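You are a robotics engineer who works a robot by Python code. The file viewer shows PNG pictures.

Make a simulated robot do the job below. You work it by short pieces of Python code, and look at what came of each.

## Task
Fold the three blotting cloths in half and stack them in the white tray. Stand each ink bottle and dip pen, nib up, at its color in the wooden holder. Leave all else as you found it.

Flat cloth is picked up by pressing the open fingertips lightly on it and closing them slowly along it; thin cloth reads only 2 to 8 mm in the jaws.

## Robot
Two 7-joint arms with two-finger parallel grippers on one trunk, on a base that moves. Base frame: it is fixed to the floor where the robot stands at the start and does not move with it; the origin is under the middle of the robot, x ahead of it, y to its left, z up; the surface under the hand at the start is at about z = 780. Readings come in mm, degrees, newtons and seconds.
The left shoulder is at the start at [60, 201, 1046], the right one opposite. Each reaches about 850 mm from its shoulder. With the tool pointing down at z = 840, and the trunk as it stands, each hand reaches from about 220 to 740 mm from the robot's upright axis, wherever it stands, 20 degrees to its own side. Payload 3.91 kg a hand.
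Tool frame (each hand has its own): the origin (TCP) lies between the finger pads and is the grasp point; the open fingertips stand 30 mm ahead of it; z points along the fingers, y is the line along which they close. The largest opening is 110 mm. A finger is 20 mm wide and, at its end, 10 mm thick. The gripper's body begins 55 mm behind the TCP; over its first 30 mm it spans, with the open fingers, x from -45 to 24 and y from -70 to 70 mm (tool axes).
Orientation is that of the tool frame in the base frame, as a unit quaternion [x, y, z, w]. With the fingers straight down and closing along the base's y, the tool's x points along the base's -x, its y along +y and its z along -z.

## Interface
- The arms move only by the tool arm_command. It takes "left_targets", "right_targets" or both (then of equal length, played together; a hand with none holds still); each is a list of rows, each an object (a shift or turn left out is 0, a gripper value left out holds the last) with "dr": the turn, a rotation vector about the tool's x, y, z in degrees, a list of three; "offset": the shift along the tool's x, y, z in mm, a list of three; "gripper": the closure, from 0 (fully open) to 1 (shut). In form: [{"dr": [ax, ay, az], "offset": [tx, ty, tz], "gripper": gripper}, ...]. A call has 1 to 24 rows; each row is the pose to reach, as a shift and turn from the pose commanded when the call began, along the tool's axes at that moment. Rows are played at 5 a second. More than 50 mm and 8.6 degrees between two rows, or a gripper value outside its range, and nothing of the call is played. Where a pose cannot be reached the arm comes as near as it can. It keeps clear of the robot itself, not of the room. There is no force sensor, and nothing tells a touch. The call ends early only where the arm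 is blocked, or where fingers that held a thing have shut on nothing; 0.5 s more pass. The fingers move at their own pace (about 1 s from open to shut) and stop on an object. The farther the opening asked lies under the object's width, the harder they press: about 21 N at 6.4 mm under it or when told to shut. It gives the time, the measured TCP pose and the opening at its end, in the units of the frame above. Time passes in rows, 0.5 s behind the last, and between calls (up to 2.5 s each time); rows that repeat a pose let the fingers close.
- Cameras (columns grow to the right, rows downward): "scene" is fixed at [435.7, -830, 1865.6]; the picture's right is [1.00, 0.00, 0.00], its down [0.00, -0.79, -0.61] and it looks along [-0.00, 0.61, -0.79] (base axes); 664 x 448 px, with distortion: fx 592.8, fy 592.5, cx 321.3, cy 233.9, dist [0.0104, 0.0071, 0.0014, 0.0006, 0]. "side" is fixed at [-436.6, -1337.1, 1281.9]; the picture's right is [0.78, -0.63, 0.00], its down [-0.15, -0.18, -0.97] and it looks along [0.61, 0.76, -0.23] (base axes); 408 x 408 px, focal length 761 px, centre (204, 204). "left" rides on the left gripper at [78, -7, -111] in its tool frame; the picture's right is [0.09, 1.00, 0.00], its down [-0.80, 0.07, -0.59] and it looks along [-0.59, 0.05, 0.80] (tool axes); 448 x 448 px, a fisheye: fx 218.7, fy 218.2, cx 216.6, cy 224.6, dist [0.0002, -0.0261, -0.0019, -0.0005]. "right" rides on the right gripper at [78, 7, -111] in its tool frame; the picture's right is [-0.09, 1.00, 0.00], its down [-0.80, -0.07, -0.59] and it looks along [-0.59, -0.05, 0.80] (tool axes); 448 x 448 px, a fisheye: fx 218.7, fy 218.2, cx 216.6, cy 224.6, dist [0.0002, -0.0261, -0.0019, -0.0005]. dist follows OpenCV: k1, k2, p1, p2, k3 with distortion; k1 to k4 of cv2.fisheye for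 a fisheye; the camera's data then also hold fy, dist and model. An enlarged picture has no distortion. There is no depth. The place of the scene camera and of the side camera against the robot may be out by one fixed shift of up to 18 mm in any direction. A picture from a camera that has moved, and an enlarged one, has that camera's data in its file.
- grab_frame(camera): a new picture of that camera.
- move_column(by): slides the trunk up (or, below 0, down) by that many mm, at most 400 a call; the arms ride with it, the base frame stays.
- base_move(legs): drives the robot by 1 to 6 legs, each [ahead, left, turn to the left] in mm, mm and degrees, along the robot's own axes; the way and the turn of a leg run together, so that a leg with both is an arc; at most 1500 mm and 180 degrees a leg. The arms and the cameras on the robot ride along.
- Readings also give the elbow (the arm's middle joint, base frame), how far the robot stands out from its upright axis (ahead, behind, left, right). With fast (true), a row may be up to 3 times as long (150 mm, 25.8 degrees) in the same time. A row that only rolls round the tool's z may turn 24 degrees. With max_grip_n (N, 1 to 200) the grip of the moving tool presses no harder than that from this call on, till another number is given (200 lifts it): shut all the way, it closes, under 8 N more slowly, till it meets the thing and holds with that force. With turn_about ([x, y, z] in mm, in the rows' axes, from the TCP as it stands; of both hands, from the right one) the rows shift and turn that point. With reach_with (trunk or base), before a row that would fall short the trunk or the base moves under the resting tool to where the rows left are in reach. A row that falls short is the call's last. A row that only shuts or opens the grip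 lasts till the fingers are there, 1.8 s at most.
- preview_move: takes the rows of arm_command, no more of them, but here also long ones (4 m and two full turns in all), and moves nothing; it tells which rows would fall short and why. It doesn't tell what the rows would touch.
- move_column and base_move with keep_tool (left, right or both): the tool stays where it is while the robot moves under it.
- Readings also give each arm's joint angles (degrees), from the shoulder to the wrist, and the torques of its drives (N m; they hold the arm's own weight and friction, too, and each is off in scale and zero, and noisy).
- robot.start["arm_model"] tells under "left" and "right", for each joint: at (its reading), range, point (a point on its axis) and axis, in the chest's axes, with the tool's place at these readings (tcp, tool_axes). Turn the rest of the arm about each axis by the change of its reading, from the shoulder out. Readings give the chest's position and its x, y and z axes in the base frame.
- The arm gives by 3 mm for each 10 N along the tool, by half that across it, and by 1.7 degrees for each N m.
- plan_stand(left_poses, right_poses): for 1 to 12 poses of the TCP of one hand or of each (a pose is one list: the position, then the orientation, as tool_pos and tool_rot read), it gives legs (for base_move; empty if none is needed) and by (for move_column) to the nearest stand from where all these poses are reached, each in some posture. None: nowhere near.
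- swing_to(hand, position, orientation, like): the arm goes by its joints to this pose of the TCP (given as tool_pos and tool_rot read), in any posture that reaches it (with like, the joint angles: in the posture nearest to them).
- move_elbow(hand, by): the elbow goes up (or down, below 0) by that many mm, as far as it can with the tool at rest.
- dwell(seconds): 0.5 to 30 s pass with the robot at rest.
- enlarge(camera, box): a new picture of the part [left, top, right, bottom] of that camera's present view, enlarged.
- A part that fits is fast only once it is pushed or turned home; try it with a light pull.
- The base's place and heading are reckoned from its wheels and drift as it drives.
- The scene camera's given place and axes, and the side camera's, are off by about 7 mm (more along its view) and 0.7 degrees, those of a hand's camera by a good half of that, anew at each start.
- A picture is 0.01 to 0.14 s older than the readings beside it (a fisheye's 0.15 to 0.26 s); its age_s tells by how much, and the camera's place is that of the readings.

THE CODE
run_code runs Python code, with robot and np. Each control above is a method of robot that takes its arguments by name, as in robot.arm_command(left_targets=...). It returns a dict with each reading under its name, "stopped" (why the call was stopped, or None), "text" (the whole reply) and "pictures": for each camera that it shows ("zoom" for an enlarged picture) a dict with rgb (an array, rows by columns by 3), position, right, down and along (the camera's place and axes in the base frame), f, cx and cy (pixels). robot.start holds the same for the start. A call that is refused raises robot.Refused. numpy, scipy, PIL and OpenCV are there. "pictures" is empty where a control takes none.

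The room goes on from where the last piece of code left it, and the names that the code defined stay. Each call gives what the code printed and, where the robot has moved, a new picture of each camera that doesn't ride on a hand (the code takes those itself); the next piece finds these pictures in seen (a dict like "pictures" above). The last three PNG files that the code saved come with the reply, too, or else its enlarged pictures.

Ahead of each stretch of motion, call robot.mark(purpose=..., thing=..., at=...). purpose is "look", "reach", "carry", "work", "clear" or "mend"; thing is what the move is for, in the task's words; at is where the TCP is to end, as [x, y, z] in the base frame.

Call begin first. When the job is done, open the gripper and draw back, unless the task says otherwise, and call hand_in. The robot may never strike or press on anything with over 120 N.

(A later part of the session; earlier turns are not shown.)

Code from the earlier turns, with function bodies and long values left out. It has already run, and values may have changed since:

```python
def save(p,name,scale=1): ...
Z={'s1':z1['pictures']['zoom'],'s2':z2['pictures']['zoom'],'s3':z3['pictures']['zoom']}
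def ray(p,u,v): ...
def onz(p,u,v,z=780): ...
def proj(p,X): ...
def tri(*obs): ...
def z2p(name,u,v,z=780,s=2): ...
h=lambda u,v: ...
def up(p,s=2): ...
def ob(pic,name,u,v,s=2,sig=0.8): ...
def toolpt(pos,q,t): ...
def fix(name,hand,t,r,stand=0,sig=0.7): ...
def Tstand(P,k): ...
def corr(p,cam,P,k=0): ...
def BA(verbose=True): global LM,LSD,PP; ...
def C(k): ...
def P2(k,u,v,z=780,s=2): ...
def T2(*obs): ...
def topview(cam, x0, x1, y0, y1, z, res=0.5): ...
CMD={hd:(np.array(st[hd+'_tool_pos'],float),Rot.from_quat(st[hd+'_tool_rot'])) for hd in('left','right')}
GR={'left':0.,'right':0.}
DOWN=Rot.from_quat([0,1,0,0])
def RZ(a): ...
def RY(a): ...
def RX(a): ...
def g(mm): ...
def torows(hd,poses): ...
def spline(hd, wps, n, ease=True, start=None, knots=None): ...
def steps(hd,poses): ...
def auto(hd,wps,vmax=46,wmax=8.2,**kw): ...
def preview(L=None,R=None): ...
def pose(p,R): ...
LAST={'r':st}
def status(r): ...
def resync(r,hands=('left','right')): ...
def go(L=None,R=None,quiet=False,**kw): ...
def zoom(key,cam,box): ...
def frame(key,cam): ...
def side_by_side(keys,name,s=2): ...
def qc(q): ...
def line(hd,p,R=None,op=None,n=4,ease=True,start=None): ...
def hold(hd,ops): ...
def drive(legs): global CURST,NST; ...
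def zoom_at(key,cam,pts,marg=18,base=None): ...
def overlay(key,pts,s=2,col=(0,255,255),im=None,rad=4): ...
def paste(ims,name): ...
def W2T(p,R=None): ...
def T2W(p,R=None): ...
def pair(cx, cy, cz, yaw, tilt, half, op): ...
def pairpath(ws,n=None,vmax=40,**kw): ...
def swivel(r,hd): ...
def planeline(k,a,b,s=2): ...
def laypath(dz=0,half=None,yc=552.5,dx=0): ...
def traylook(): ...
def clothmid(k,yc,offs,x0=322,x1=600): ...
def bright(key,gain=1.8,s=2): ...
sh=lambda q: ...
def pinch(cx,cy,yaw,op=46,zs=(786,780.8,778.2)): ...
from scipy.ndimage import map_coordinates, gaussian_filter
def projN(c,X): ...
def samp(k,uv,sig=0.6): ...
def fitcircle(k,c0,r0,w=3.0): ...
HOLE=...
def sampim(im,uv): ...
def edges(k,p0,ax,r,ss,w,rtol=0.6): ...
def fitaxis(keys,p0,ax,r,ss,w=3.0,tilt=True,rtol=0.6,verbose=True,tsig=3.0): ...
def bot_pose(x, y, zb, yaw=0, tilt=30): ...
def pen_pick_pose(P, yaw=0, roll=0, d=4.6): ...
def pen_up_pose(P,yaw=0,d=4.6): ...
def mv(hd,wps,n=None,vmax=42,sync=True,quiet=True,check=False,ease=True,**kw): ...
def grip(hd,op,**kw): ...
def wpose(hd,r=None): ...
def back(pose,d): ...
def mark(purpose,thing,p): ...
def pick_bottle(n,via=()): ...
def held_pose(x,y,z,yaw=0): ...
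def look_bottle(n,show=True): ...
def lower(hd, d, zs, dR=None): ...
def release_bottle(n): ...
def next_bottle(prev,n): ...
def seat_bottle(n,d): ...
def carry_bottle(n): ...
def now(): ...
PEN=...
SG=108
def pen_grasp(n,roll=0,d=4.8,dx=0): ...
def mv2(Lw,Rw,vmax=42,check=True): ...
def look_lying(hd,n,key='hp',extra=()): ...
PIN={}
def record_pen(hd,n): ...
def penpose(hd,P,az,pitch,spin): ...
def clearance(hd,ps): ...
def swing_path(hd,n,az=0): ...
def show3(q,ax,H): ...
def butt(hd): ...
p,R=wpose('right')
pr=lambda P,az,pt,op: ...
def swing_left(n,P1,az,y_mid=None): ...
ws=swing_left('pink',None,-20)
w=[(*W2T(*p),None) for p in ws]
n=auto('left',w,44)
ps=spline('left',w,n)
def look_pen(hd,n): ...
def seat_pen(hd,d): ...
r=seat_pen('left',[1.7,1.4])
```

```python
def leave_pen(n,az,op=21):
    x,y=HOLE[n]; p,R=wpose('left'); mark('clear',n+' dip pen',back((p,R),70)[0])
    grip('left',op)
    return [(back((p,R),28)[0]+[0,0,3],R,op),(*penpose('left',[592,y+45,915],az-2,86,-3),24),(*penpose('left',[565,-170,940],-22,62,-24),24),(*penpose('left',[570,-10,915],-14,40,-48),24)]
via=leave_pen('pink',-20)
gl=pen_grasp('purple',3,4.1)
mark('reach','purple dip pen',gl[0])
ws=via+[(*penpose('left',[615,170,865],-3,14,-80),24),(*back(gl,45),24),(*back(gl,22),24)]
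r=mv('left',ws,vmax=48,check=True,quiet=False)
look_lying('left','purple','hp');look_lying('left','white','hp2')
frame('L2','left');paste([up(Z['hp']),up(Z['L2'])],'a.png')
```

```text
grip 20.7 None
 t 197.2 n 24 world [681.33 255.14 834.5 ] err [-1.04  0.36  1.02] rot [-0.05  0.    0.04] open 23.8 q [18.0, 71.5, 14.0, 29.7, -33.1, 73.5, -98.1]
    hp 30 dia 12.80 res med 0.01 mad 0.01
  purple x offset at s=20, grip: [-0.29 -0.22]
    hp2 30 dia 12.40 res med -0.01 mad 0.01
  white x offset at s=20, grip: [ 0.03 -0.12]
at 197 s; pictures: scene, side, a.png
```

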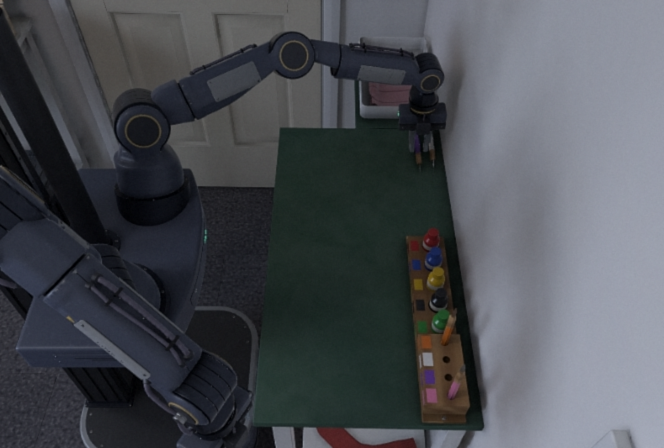

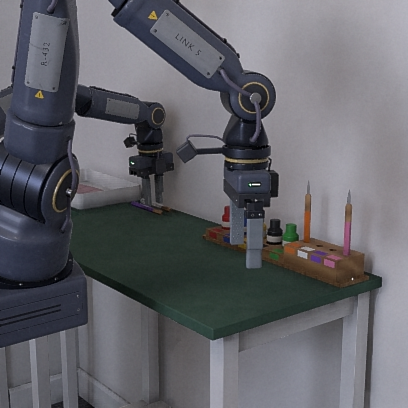

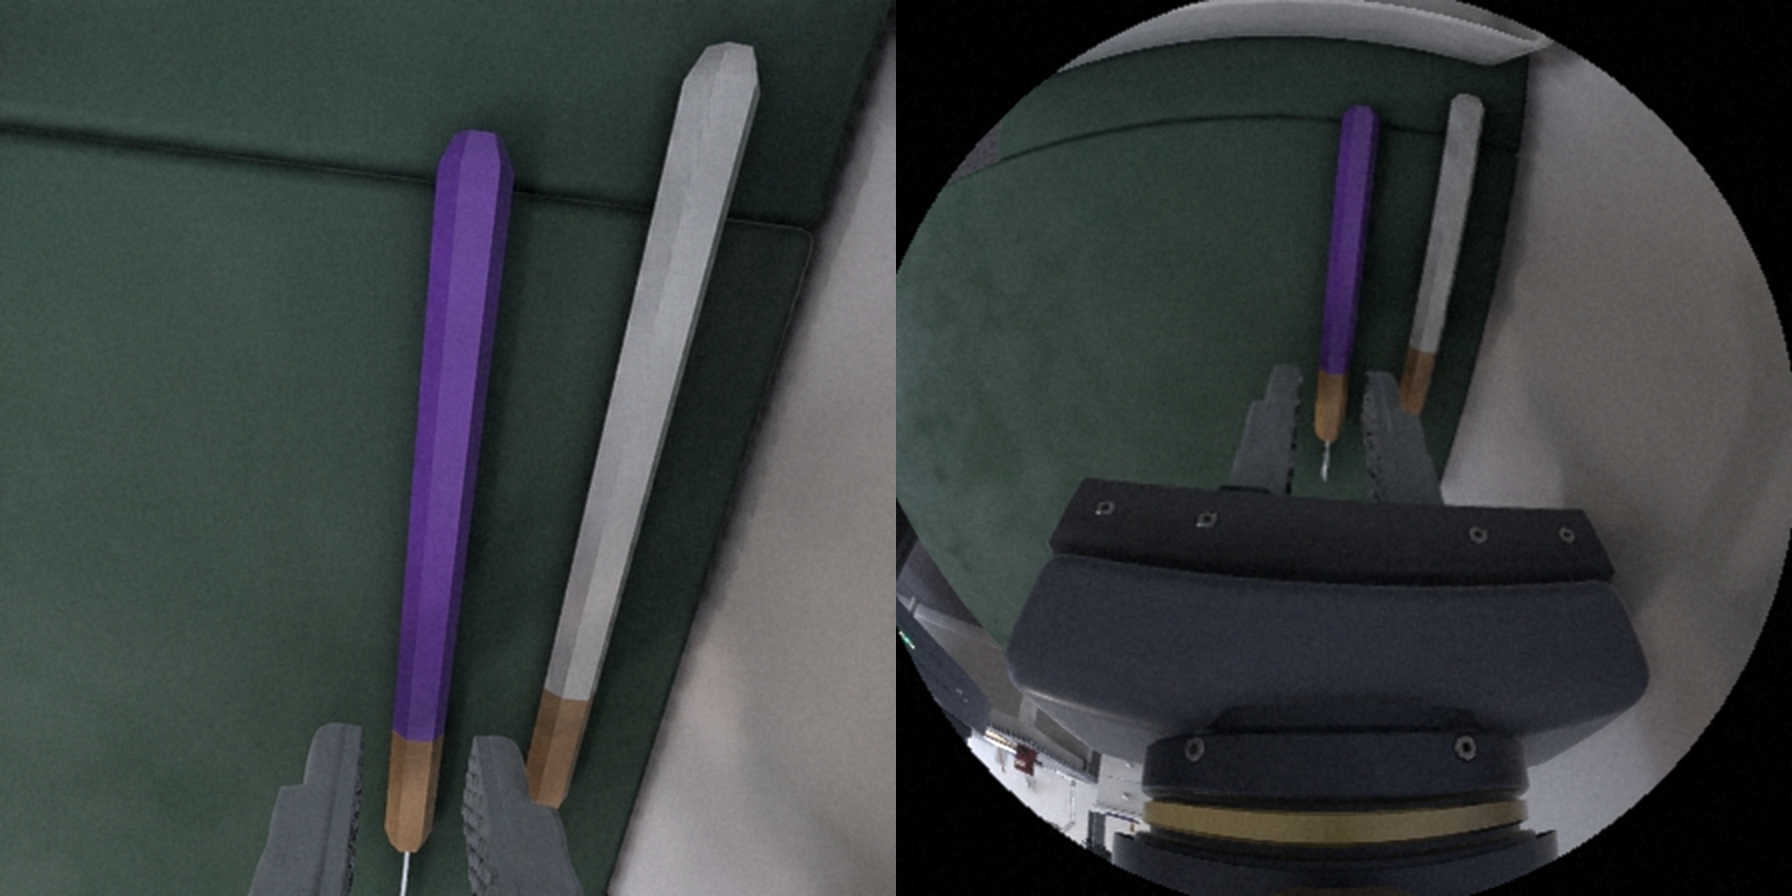

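```python
gl=pen_grasp('purple',3,4.0,-.2)
r=mv('left',[gl],n=5)
r=grip('left',0)
if not 9<r['left_opening']<13.5: raise RuntimeError('grip')
record_pen('left','purple')
ws=swing_left('purple',None,-15)
w=[(*W2T(*p),None) for p in ws]; n=auto('left',w,48); ps=spline('left',w,n)
with np.printoptions(precision=0): print(n,clearance('left',ps)[[0,1,2,3,4,-6,-5,-4,-3,-2,-1]])
mark('carry','purple dip pen',penpose('left',[*HOLE['purple'],896],-15,90,0)[0])
r=mv('left',ws,quiet=False,n=max(n,24),check=True);print(r['left_elbow'])
q,ax=look_pen('left','purple')
```

```text
t 198.6 n 5 world [683.83 254.83 811.3 ] err [ 0.51  0.08 -0.31] rot [-0.06  0.    0.2 ] open 23.8 q 
 grip 11.7 None
 grip point [ 0.18  0.53 25.81] axis [-1. -0.  0.]
21 [[ 687.  363.  795.  920.  795.]
 [ 684.  361.  821.  946.  821.]
 [ 663.  347.  853.  975.  856.]
 [ 631.  318.  875.  993.  882.]
 [ 607.  284.  880.  995.  898.]
 [ 558. -243.  856.  893. 1018.]
 [ 571. -292.  856.  880. 1022.]
 [ 600. -334.  854.  868. 1023.]
 [ 643. -366.  850.  854. 1020.]
 [ 666. -375.  843.  847. 1013.]
 [ 671. -376.  835.  839. 1005.]]
STOPPED time: 201.0
left_tool_pos: [648.4, 214.6, 899.0]
left_tool_rot: [0.664, 0.74, 0.065, 0.081]
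left_opening: 0.0
left_joint angles: [17.4, 51.0, 13.0, 62.1, -32.5, 55.7, -80.8]
left_joint torques: [-5.37, -19.13, 3.38, -4.91, 0.02, -0.34, -0.1]
left_elbow: [316.0, 233.0, 1219.0]
right_tool_pos: [290.1, -545.9, 965.2]
right_tool_rot: [0.257, 0.966, 0.0, -0.002]
right_opening: 109.6
right_joint angles: [-29.7, 1.4, -68.5, 116.6, -18.2, 51.7, 1.2]
right_joint torques: [-2.07, 0.21, 1.05, -3.39, -0.04, -0.09, -0.06]
right_elbow: [74.0, -429.0, 1365.0]
left joints allow a turn about the tool's z of: [100.0, -290.0]
trunk travel left (down, up): [-490.0, 100.0]
robot x, y, heading: [8.0, -115.6, 0.2]
stands out: [690.0, 290.0, 430.0, 500.0]
chest position: [7.9, -116.1, 1045.9]
chest axes: [[1.0, 0.0026, -0.0018], [-0.0026, 1.0, 0.0001], [0.0018, -0.0001, 1.0]]
stopped in row 5 (left hand): the held thing left the tool; the commanded pose is now the measured one
 t 201.0 n 24 world [645.59 217.87 899.  ] err [ -0.86 587.24 -44.18] rot [ 75.01  51.83 -45.2 ] open 0.0 q [17.4, 51.0, 13.0, 62.1, -32.5, 55.7, -80.8]
Traceback (most recent call last):
  File "code65", line 11, in <module>
    r=mv('left',ws,quiet=False,n=max(n,24),check=True);print(r['left_elbow'])
  File "code46", line 14, in mv
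    if r['stopped']: raise RuntimeError(r['stopped'])
                     ^^^^^^^^^^^^^^^^^^^^^^^^^^^^^^^^
RuntimeError: stopped in row 5 (left hand): the held thing left the tool; the commanded pose is now the measured one
at 201 s; pictures: scene, side
```

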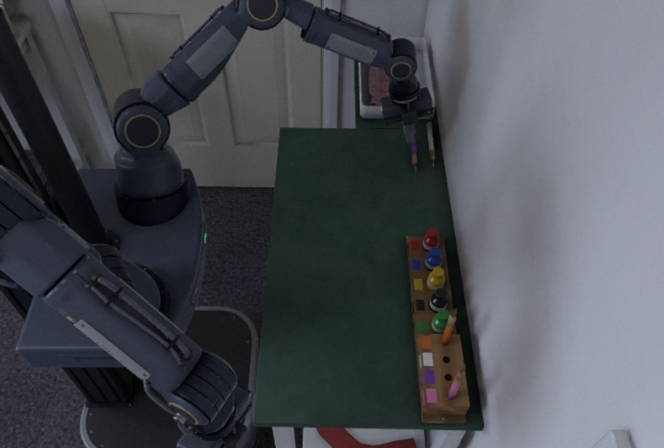

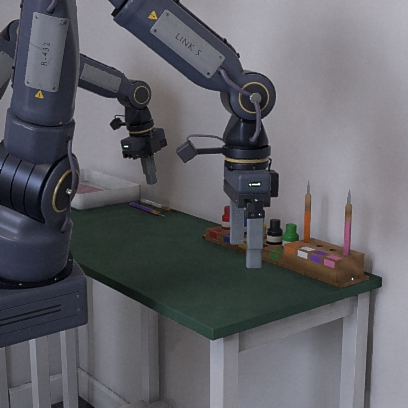

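```python
resync(LAST['r']);GR['left']=1.0
frame('L2','left');zoom('sp1','scene',[398,112,450,180]);zoom('hd','side',[115,185,180,230])
zoom_at('hp','left',[[680,380,785],[675,180,785],[725,380,785],[720,200,785]],15)
paste([up(Z['hp']),up(Z['hd'])],'a.png');up(Z['sp1']).save('b.png')
```

```text
at 201 s; pictures: a.png, b.png
```

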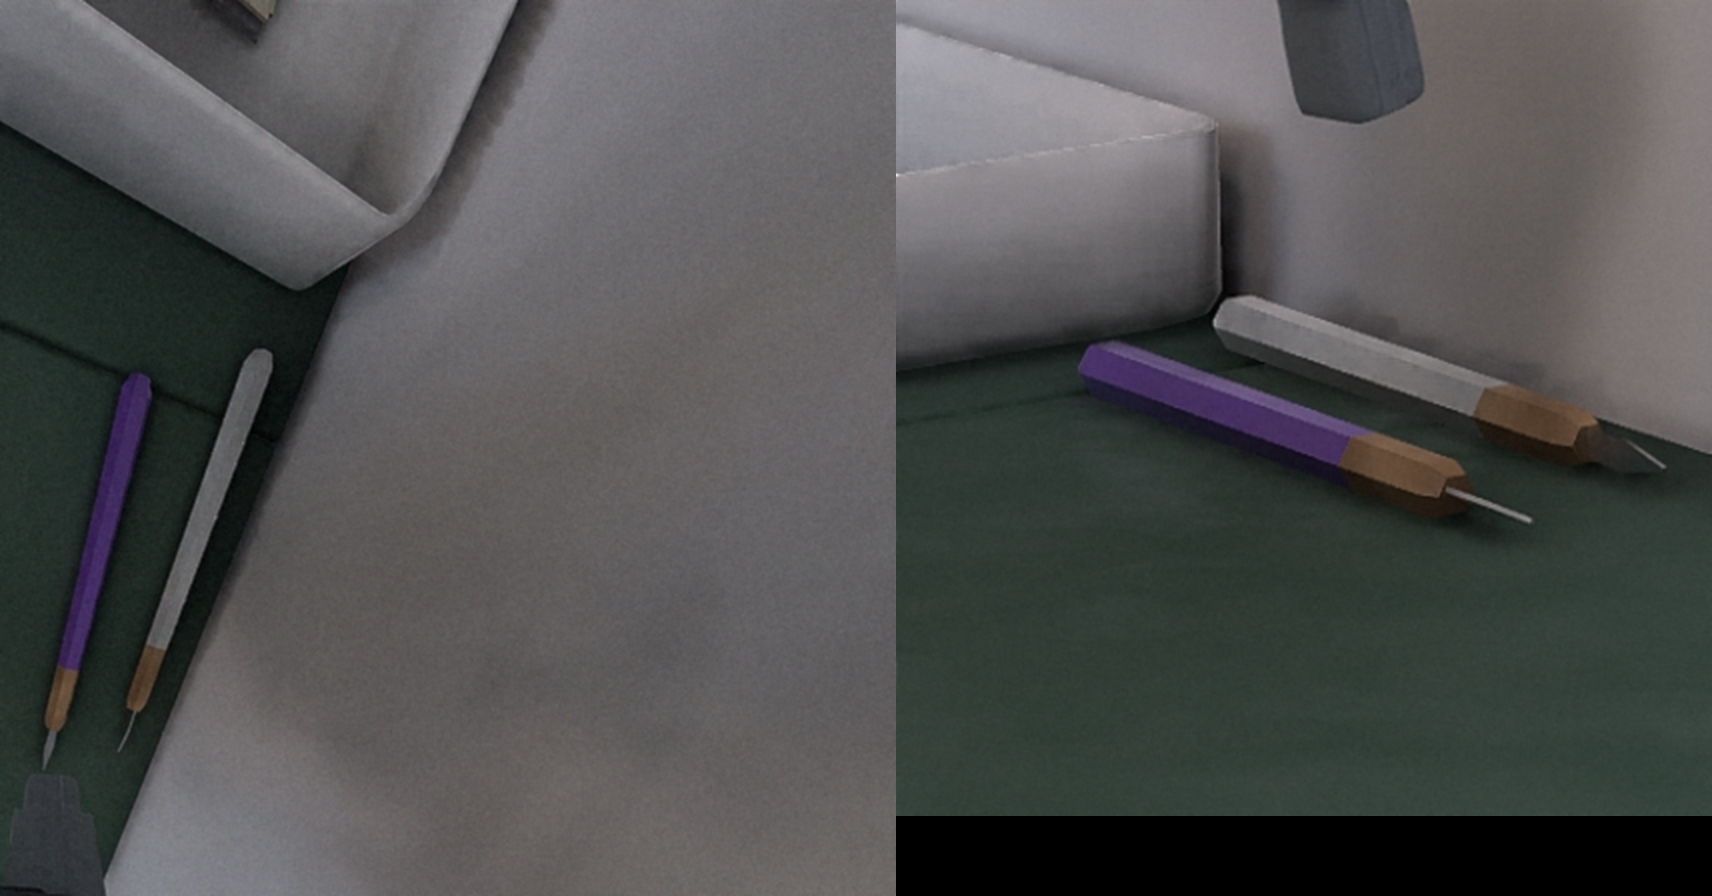

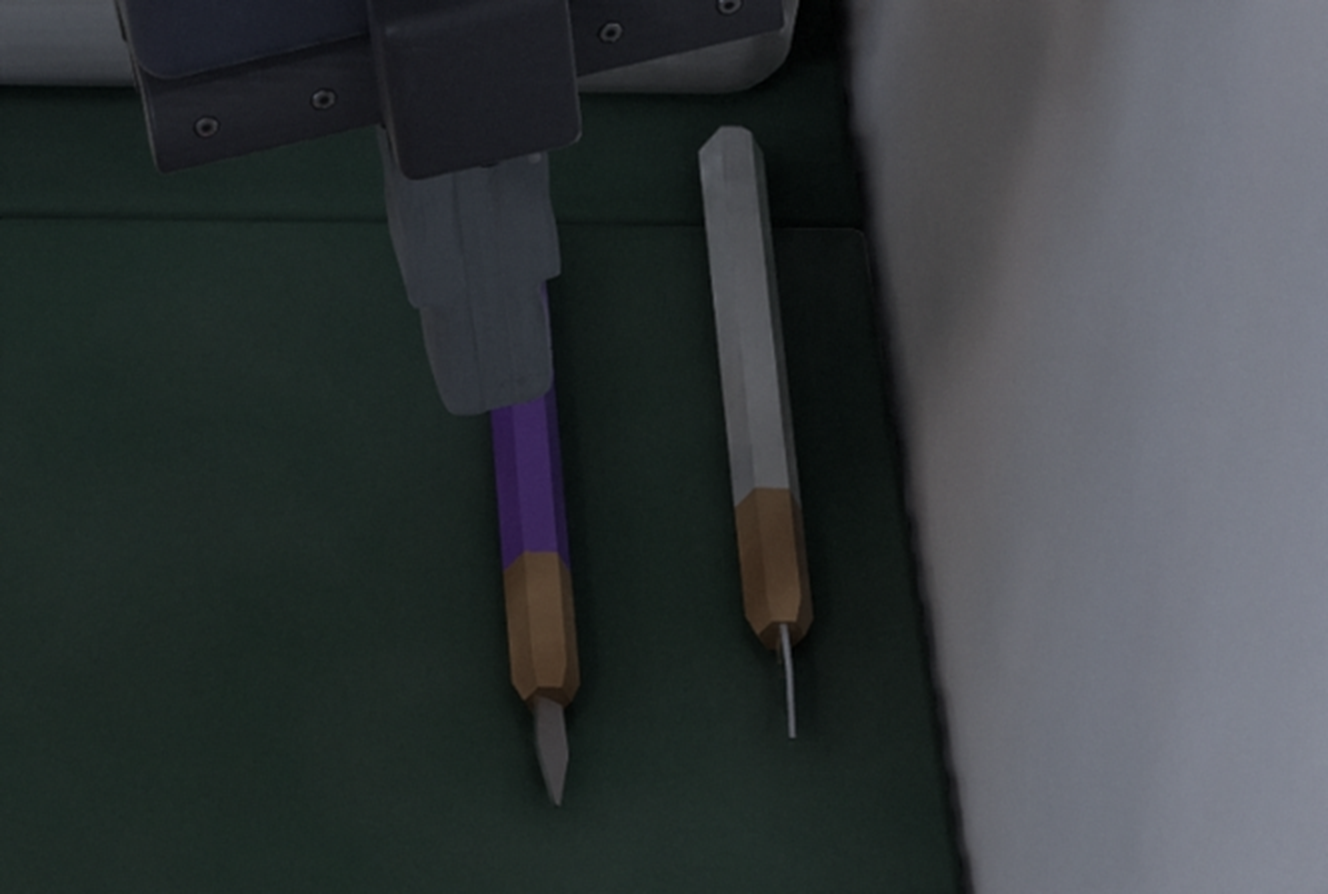

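```python
nib=T2(('hp',44,770,2),('sp1',558,805,2),('hd',1532-896,521,2)); print('nib',nib)
bt=T2(('hp',140,376,2),('hd',1092-896,362,2)); print('butt',bt)
a=nib[0]-np.array([*bt[0][:2],785.65]); a[2]=0; a/=np.linalg.norm(a)
p,ax=fitaxis(['hp','hd','sp1'],np.array([*nib[0][:2],785.65])-a*170,a,6.2,np.arange(8,135,4.),w=2.5,rtol=.6,tsig=5); print(p,ax)
print('colour edge',P2('sp1',540,551,791.3),P2('sp1',773,488,791.3))
```

```text
nib (array([671.83, 187.86, 784.81]), [0.3, 0.4, 0.1])
butt (array([677.51, 358.58, 785.21]), [0.4, 0.4])
    hp 32 dia 12.30 res med 0.56 mad 0.56
    hd 32 dia 13.10 res med -0.02 mad 0.06
    sp1 32 dia 13.05 res med -0.35 mad 0.42
[677.31 357.77 784.93] [-0.03 -1.   -0.  ]
colour edge [674.06 249.93 791.3 ] [721.43 267.24 791.3 ]
at 201 s; pictures: none, as the robot has not moved
```

```python
PEN['purple']=(np.array([677.6,358.3,785.65]),np.array([-.032,-1,0]))
gl=pen_grasp('purple',0,5.65); mark('mend','purple dip pen',gl[0])
r=mv('left',[(*back(gl,48),22),(*back(gl,22),26)],n=6,check=True)
o=look_lying('left','purple','hp')
gl=pen_grasp('purple',0,6.6,o[1])
r=mv('left',[gl],n=5,sync=False); print(r['left_joint torques'])
zoom('hp','left',[180,110,260,230]);zoom('hd','side',[130,185,180,225]);paste([up(Z['hp']),up(Z['hd'])],'a.png')
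```

```text
t 202.8 n 6 world [674.13 250.74 831.8 ] err [-0.02  0.39 -0.2 ] rot [ 0.08 -0.24 -0.17] open 25.7 q 
    hp 30 dia 12.80 res med -0.01 mad 0.02
  purple x offset at s=20, grip: [ 0.6  -0.07]
 t 204.0 n 5 world [674.43 250.54 810.  ] err [0.35 0.19 0.95] rot [ 0.08  0.24 -0.17] open 25.4 q 
[-7.64, -20.69, 1.6, -5.4, -0.01, 0.02, -0.03]
at 204 s; pictures: scene, side, a.png
```

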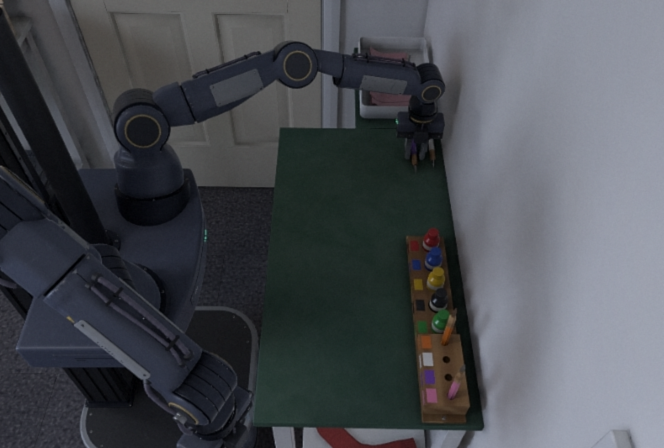

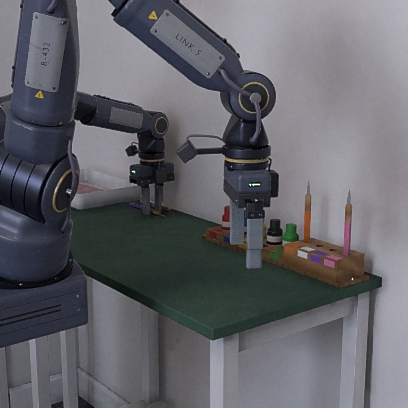

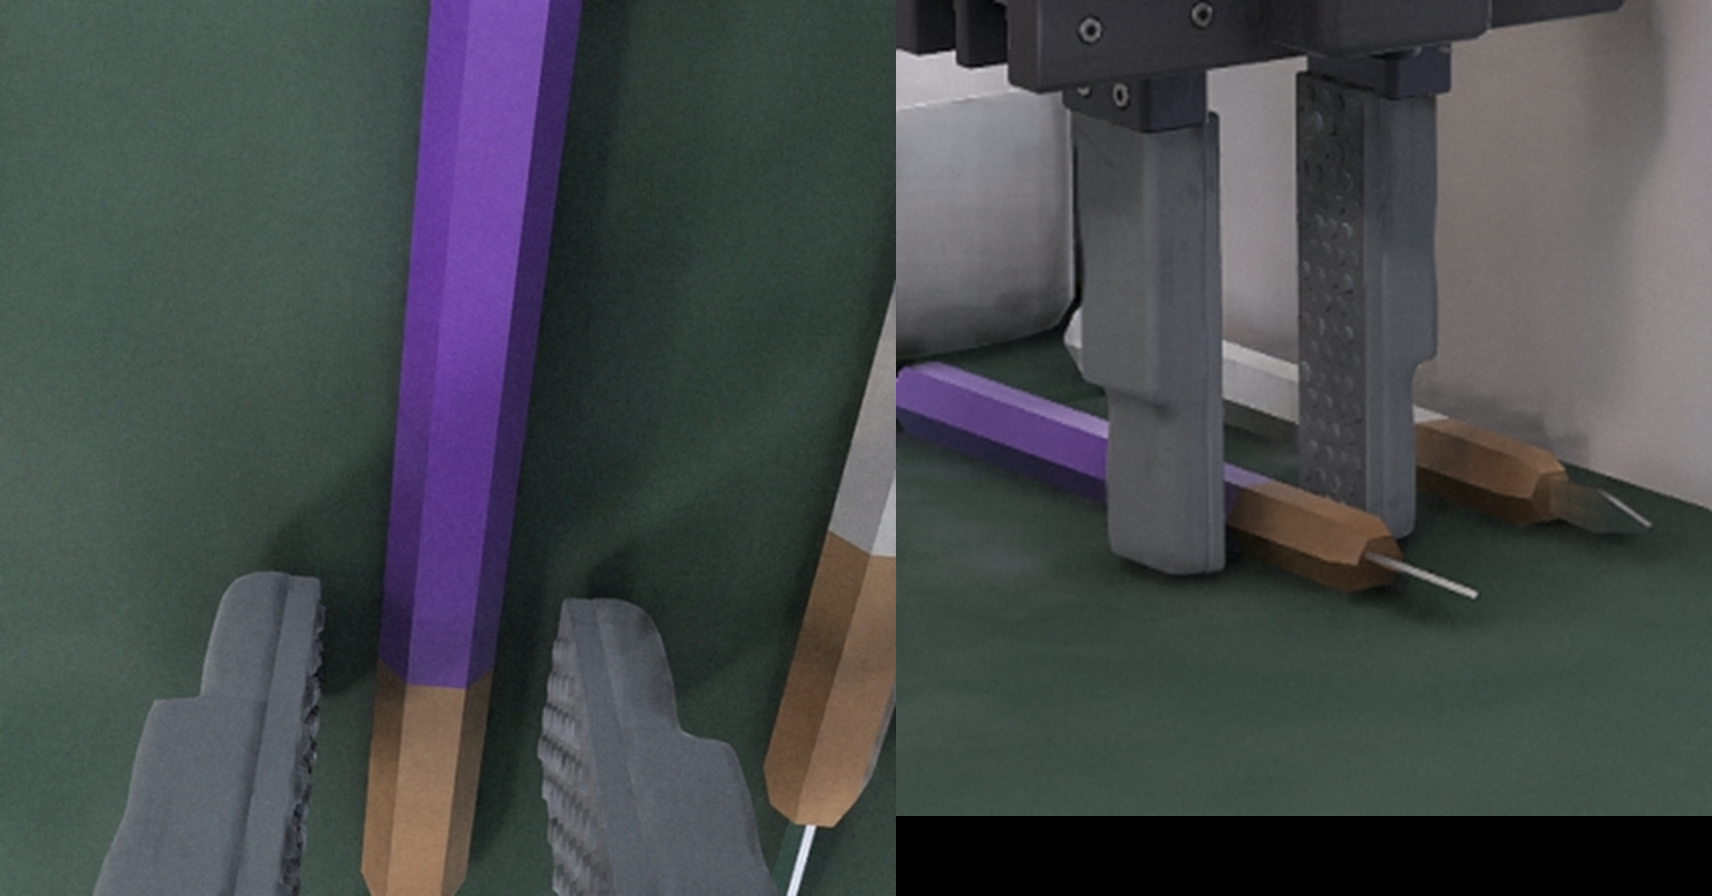

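```python
r=grip('left',0)
record_pen('left','purple')
zoom('hp','left',[180,110,260,230])
p,R=wpose('left')
mark('carry','purple dip pen',penpose('left',[*HOLE['purple'],896],-15,90,0)[0])
p0,R0_=CMD['left']
r=go([(p0+[0,0,z],R0_,1.) for z in (2,5,10,17,25)],None)
zoom('hp2','left',[180,110,260,230]);zoom('hd','side',[125,175,180,220]);paste([up(Z['hp'],1),up(Z['hp2'],1),up(Z['hd'],1)],'a.png')
```

```text
grip 11.7 None
 grip point [ 0.27 -0.39 24.25] axis [-1.   -0.01 -0.  ]
t 206.4 stopped None base [8.0, -115.6, 0.1] chest z 1045.9
  left [677.4 246.6 834.4] err [ 0.55 -0.51  0.35] rot err [0.08 0.24 0.32] open 11.7 elbow [374.0, 208.0, 1109.0] 
     q [16.7, 72.7, 12.4, 27.3, -32.3, 77.6, -98.6] tau [-7.13, -21.22, 1.79, -5.39, 0.03, 0.06, -0.1]
  right [ 290.2 -545.9  965.1] err [ 0.1  0.  -0.1] rot err [0. 0. 0.] open 109.6 elbow [74.0, -429.0, 1365.0] 
     q [-29.7, 1.3, -68.5, 116.6, -18.3, 51.7, 1.2] tau [-1.91, 0.79, 1.03, -3.68, -0.05, -0.03, -0.06]
at 206 s; pictures: scene, side, a.png
```

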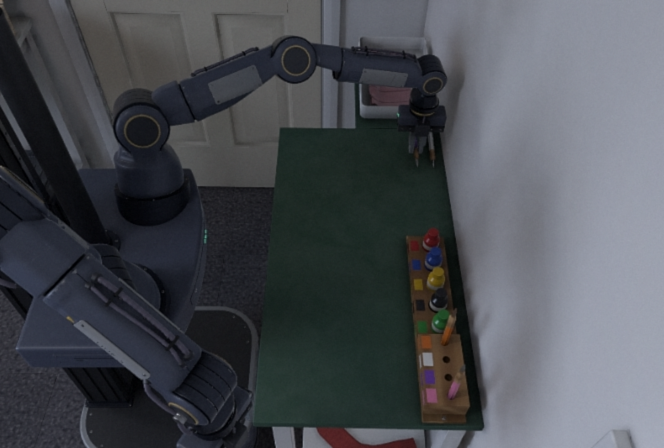

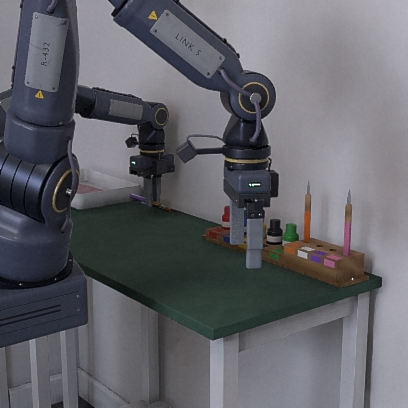

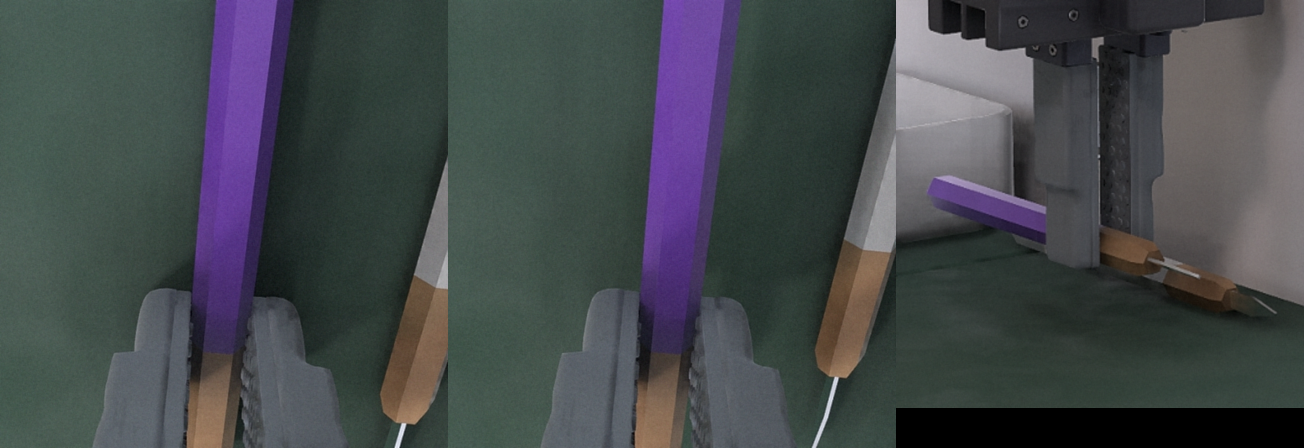

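```python
resync(r,['left'])
def swing_left2(n,az):
    x,y=HOLE[n]; p,R=wpose('left'); P0=p+R.apply(PIN['left'][0])
    return [penpose('left',[P0[0]-20,P0[1]-25,850],-2,6,-86),penpose('left',[620,150,890],-5,18,-74),penpose('left',[570,-20,925],-14,40,-48),penpose('left',[565,-170,950],-22,62,-24),
            penpose('left',[585,y+60,962],az-3,82,-6),penpose('left',[x-30,y+9,958],az,90,0),penpose('left',[x-5,y+1.5,953],az,90,0),penpose('left',[x+1,y+.7,944],az,90,0)]
ws=swing_left2('purple',-15)
w=[(*W2T(*p),None) for p in ws]; ps=spline('left',w,24); print(steps('left',ps))
r=mv('left',ws,quiet=False,n=24,check=True);print(r['left_elbow'])
q,ax=look_pen('left','purple')
```

```text
[38.4  6.2]
 t 212.3 n 24 world [ 646.5  -367.33  945.6 ] err [-1.86  1.74  1.33] rot [-0.   -0.   -0.01] open 11.3 q [-66.9, 98.8, -54.4, 59.6, 65.8, -30.4, -8.6]
[197.0, -220.0, 1103.0]
    hs 19 dia 13.00 res med 0.08 mad 0.08
    hd 19 dia 12.60 res med -0.27 mad 0.27
    hl 19 dia 12.70 res med 0.05 mad 0.05
 expected [ 670.07 -373.65  837.33] [-0.07  0.02] seen [ 670.22 -374.51  837.34] [-0.32  0.02] hole [ 670.79 -376.05  829.3 ]
  hole in hs (array([ 670.8, -376. ,  829.3]), np.float64(7.44075529819036), np.float64(0.09102564560025561))
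  hole in hd (array([ 670.11, -376.59,  829.3 ]), np.float64(7.401340100395486), np.float64(0.13995006237332408))
at 212 s; pictures: scene, side, a.png
```

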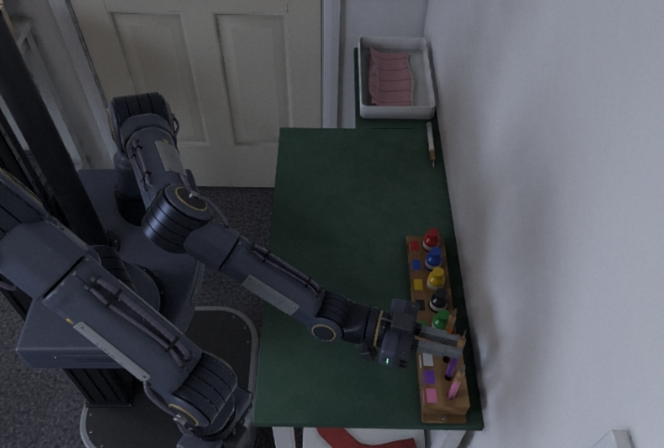

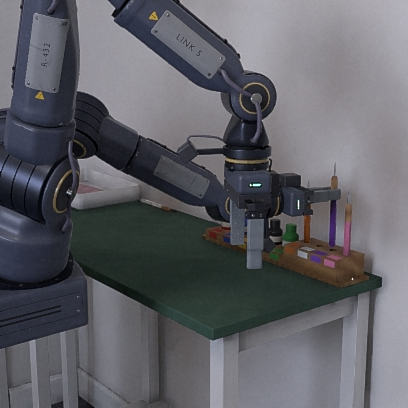

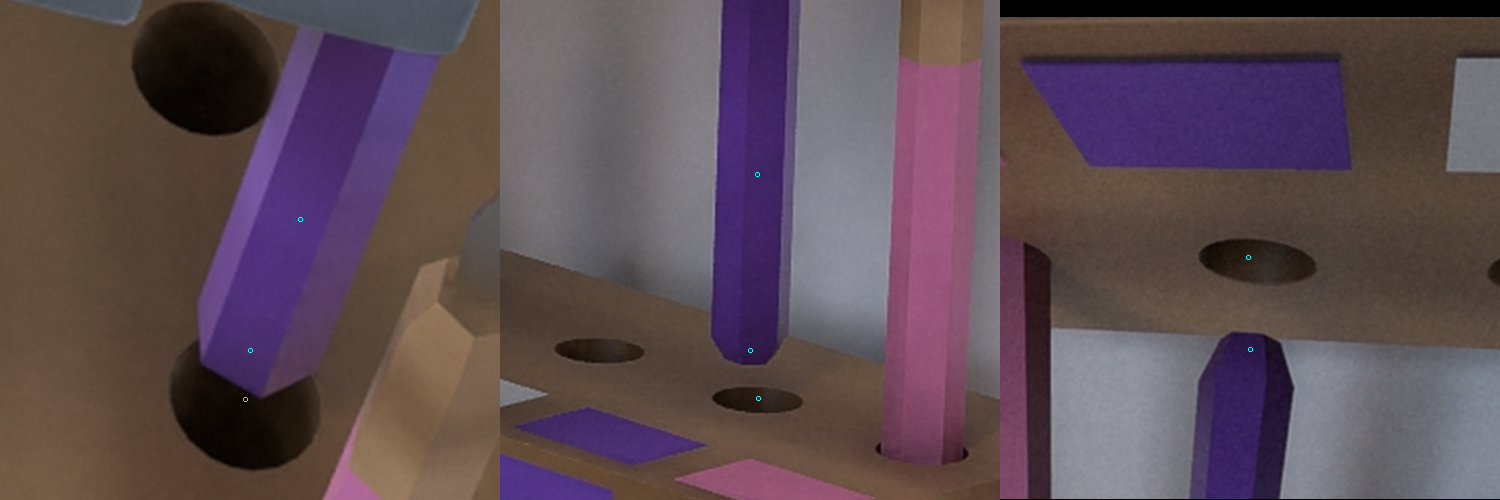

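```python
def holepix(k,H):
    # centre of the dark hole, for a view in which it is not hidden
    u,v=proj(C(k),H); im=np.asarray(Z[k]['rgb']).astype(float).sum(-1); w=int(abs(proj(C(k),H+C(k)['right']*11)[0]-u))
    x0,y0=int(u)-w,int(v)-w//2-4; sub=gaussian_filter(im[y0:int(v)+w//2+4,x0:int(u)+w],.7)
    from scipy.ndimage import label,binary_fill_holes
    m=sub<0.8*np.median(np.r_[sub[0],sub[:,0],sub[:,-1]]); lab,_=label(m); l=lab[int(v)-y0,int(u)-x0]
    if l==0: return None
    ys,xs=np.nonzero(binary_fill_holes(lab==l)); return (xs.min()+xs.max()+1)/2+x0,(ys.min()+ys.max()+1)/2+y0,xs.max()-xs.min()+1
def pen_offset(hd,n):
    q,ax=look_pen(hd,n); H=np.array([*HOLE[n],829.3]); A=[];b=[]
    for k in('hs','hd','hl'):
        p1,a1=fitaxis([k],q,ax,6.1,np.arange(7,62,3.),w=2,rtol=.6,verbose=False)
        c=C(k)['position']; m=np.cross(a1,p1-c); m/=np.linalg.norm(m); Hk=H
        if k!='hs':
            hp_=holepix(k,H)
            if hp_: o,d=ray(C(k),*hp_[:2]); Hk=o+d*((H-o)@d)
        A.append(m[:2]); b.append((p1-Hk)@m); print('  ',k,m[:2],round(b[-1],2),Hk)
    d=np.linalg.lstsq(np.array(A),np.array(b),rcond=None)[0]; print(' pen - hole',d,'res',np.array(A)@d-b); return d
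r=robot.dwell(seconds=0.5);status(r);resync(r,['left'])
d=pen_offset('left','purple')
```

```text
t 212.8 stopped None base [8.0, -115.6, 0.1] chest z 1045.5
  left [ 649.8 -370.7  945.8] err [-0.1 -0.1  0.2] rot err [0.   0.   0.48] open 11.3 elbow [197.0, -220.0, 1103.0] 
     q [-66.9, 98.8, -54.4, 59.6, 65.9, -30.4, -8.7] tau [-3.89, -20.76, -4.78, -3.56, -0.13, -1.23, -0.06]
  right [ 290.3 -546.9  964.6] err [ 0.2 -1.  -0.6] rot err [ 0.08 -0.14 -0.  ] open 109.6 elbow [73.0, -430.0, 1364.0] 
     q [-30.0, 1.3, -68.6, 116.6, -18.4, 51.8, 1.6] tau [-1.93, 0.45, 1.03, -3.58, -0.05, -0.04, -0.05]
    hs 19 dia 13.00 res med 0.12 mad 0.12
    hd 19 dia 12.60 res med -0.28 mad 0.28
    hl 19 dia 12.70 res med 0.02 mad 0.02
 expected [ 670.02 -373.55  837.53] [-0.07  0.02] seen [ 670.1  -374.58  837.54] [-0.37  0.01] hole [ 670.79 -376.05  829.3 ]
  hole in hs (array([ 670.79, -376.03,  829.3 ]), np.float64(7.429226583326169), np.float64(0.0651365971535327))
  hole in hd (array([ 670.1 , -376.58,  829.3 ]), np.float64(7.397023204466656), np.float64(0.13599193048594094))
   hs [-0.9   0.44] 1.13 [ 670.79 -376.05  829.3 ]
   hd [-0.66  0.75] 1.7 [ 670.62 -375.89  829.24]
   hl [0.21 0.98] 1.98 [ 670.71 -376.78  829.63]
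 pen - hole [-0.24  2.07] res [-0.01  0.01 -0.01]
at 213 s; pictures: scene, side, a.png
```

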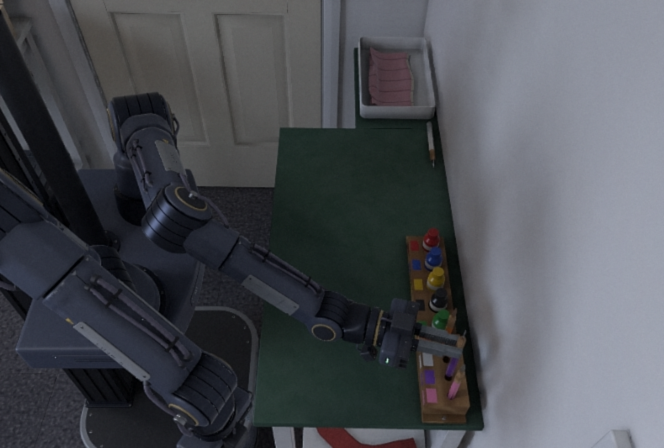

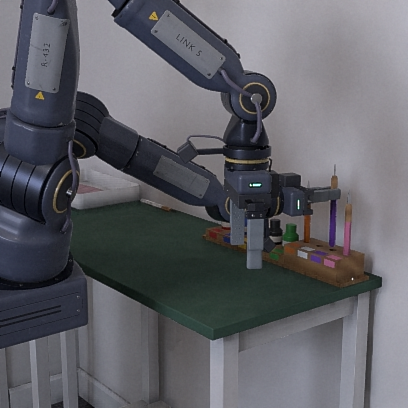

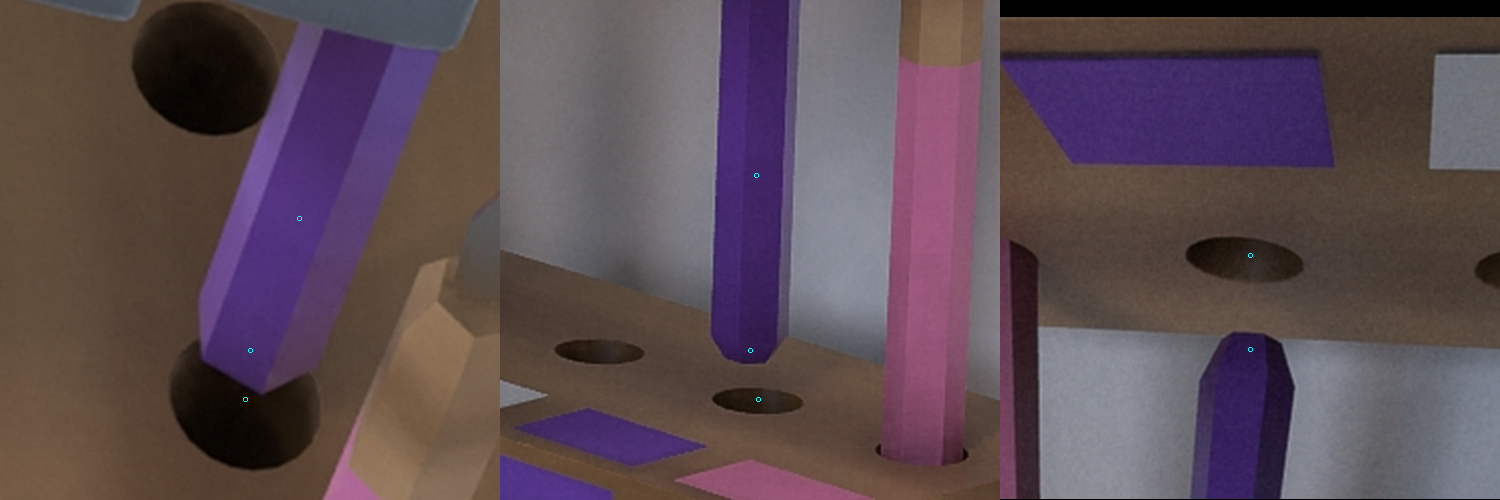

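```python
r=seat_pen('left',-d)
zoom('hd','side',[280,160,380,290]);zoom('hs','scene',[410,310,490,425]);paste([up(Z['hd'],1),up(Z['hs'],1)],'a.png')
```

```text
lowered: err [ 0.06  0.17 -0.27] rot [ 0.    0.   -0.48] open 11.3 None [-4.01, -21.74, -4.55, -4.0, -0.03, -1.13, -0.09]
 lowered: err [-0.04 -0.03  1.43] rot [ 0.    0.   -1.31] open 11.3 None [-3.32, -18.86, -3.54, -3.21, -0.15, -0.75, 0.01]
 butt [ 670.07 -376.19  788.43]
at 215 s; pictures: scene, side, a.png
```

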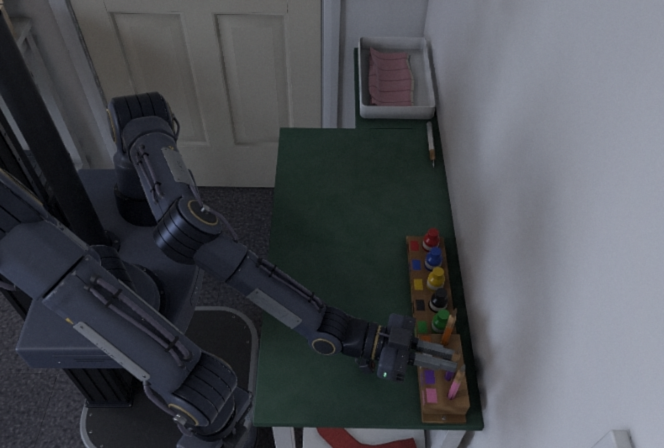

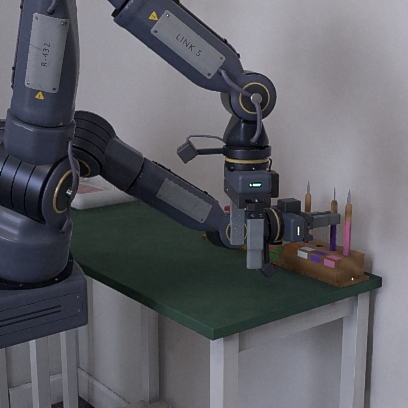

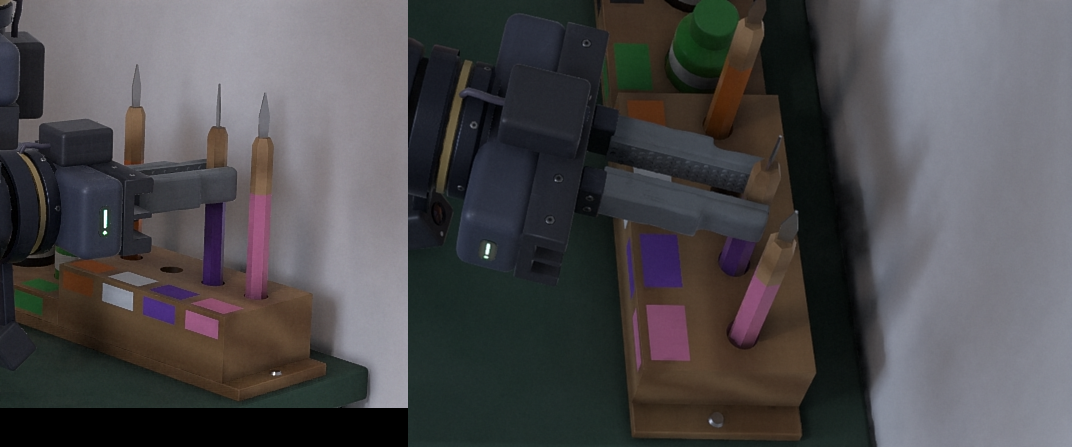

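```python
def wallgap(hd,ps):
    out=[]
    for p,R,gg in ps:
        p,R=T2W(p,R); w=55*(1-gg)
        pts=[[x,y,z] for x in(-24,24) for y in(-57,57) for z in(-55,-100)]+[[x,y,z] for x in(-10,10) for y,z in((w+10,30),(-w-10,30),(w+15,0),(-w-15,0))]+[[-45,y,-70] for y in(-20,20)]+[[104,y,-122] for y in(-22,22)]
        Q=p+R.apply(pts); out.append((765-.021*(836-Q[:,1])-Q[:,0]).min())
    return np.array(out)
bw,aw=PEN['white']; aw=aw/np.linalg.norm(aw); YW=np.degrees(np.arctan2(aw[0],-aw[1])); GW=bw+aw*SG; print(GW,YW)
def tip_pose(x,zc,roll): return pen_pick_pose([x,GW[1]+(GW[0]-x)*0.04,780+zc],YW,roll,0)
gA=tip_pose(GW[0]-.3,7.8,20)
via=leave_pen('purple',-15,20)
mark('reach','white dip pen',gA[0])
ws=via[:1]+[(*penpose('left',[592,-345,915],-16,86,-3),22)]+[(p,R,22) for p,R,_ in via[2:]]+[(*penpose('left',[630,175,865],-3,24,-80),22),(*back(gA,45),22),(*back(gA,22),22)]
w=[(*W2T(p[0],p[1]),p[2]) for p in ws]; ps=spline('left',w,24); print(steps('left',ps),wallgap('left',ps).round(0))
r=mv('left',ws,n=24,check=True,quiet=False)
o=look_lying('left','white','hp')
zoom('hs','scene',[395,85,460,180]);paste([up(Z['hp'],1),up(Z['hs'],1)],'a.png')
```

```text
[721.18 267.09 785.65] -2.2906100426385296
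 grip 20.7 None
[43.1  6.4] [ 66.  87. 123. 140. 147. 153. 157. 160. 161. 161. 160. 158. 156. 153.
 147. 137. 124. 110.  95.  73.  47.  26.  17.  15.]
 t 221.8 n 24 world [709.74 267.91 835.3 ] err [ 6.63  0.11 -1.36] rot [-0.19 -0.04 -0.43] open 20.7 q [25.9, 66.5, 25.5, 43.7, -43.2, 51.8, -95.3]
  white x offset at s=20, grip: [0.5 0.5]
at 222 s; pictures: scene, side, a.png
```

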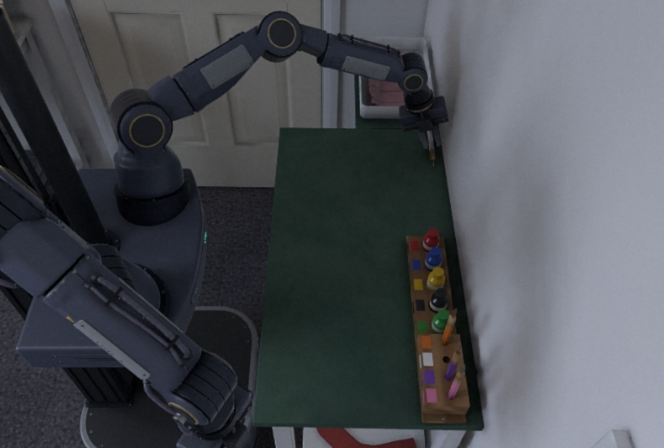

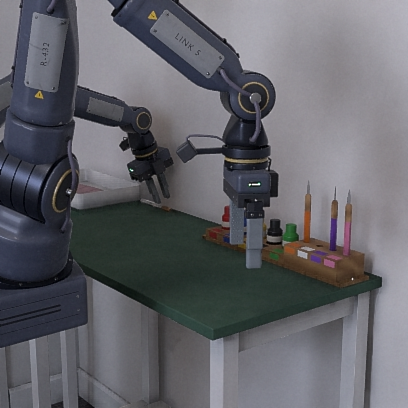

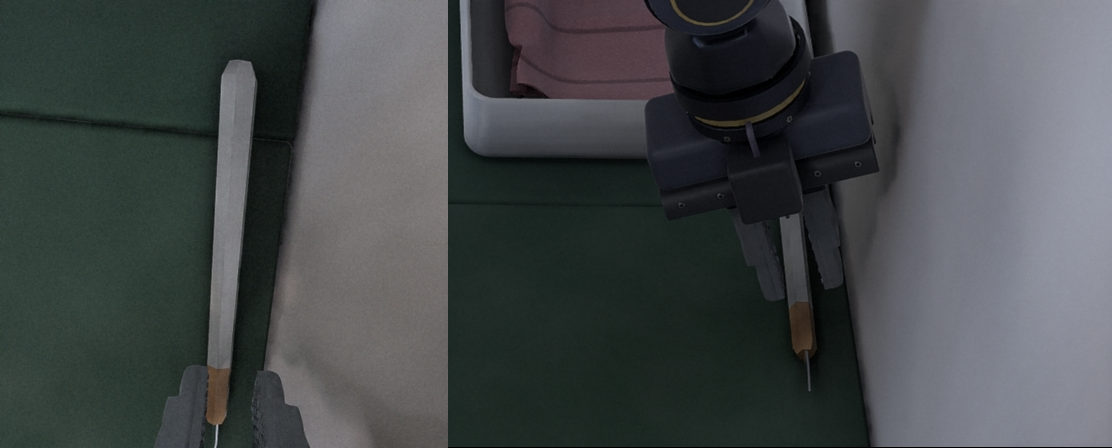

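```python
gA=tip_pose(GW[0]-.2,7.6,20)
r=mv('left',[(*back(gA,12),20.7),(*gA,20.7)],n=5)
p,R=wpose('left'); print('tips',p+R.apply([0,0,30]),wallgap('left',[(CMD['left'][0],CMD['left'][1],GR['left'])]))
zoom('hp','left',[180,110,280,230]);zoom('hs','scene',[405,115,460,175]);paste([up(Z['hp'],1),up(Z['hs'],1)],'a.png')
```

```text
t 223.2 n 5 world [710.34 267.61 817.1 ] err [-0.39  0.1   1.31] rot [ 0.1 -0.7 -0.3] open 20.7 q 
tips [720.94 267.19 789.04] [8.26]
at 223 s; pictures: scene, side, a.png
```

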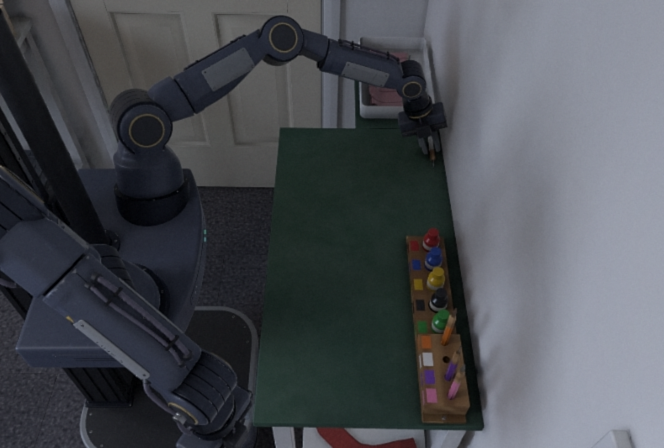

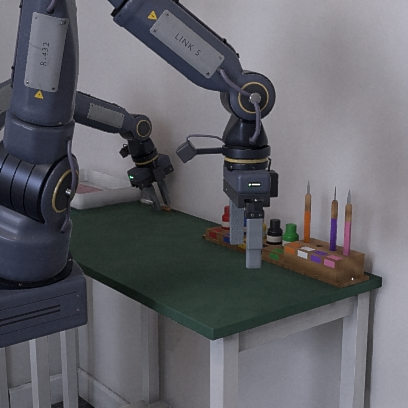

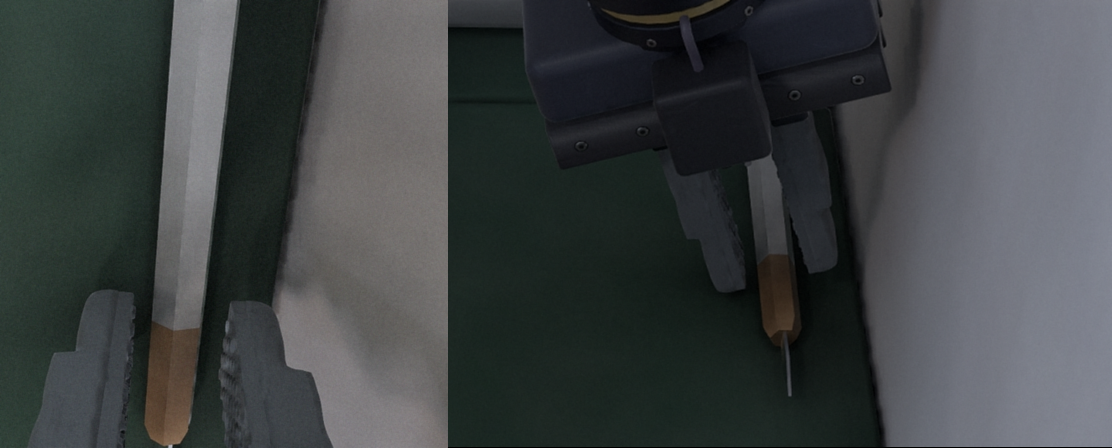

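```python
print(LAST['r']['left_joint torques'])
mark('work','white dip pen',tip_pose(668,0,0)[0])
gB=tip_pose(GW[0]-.4,6.4,20)
r=mv('left',[(*gB,14)],n=2,sync=False); print(r['left_joint torques'])
p,R=wpose('left'); print('tips',p+R.apply([0,0,30]))
zoom('hp','left',[180,110,280,230]);zoom('hs','scene',[405,115,460,175]);paste([up(Z['hp'],1),up(Z['hs'],1)],'a.png')
```

```text
[-7.0, -18.77, 2.95, -5.16, -0.18, -0.76, -0.05]
 t 224.2 n 2 world [710.24 267.31 814.9 ] err [-0.29 -0.2   0.31] rot [-0.02 -0.36  0.42] open 13.7 q 
[-6.93, -19.41, 3.15, -4.56, -0.18, -1.25, -0.12]
tips [720.68 266.97 786.77]
at 224 s; pictures: scene, side, a.png
```

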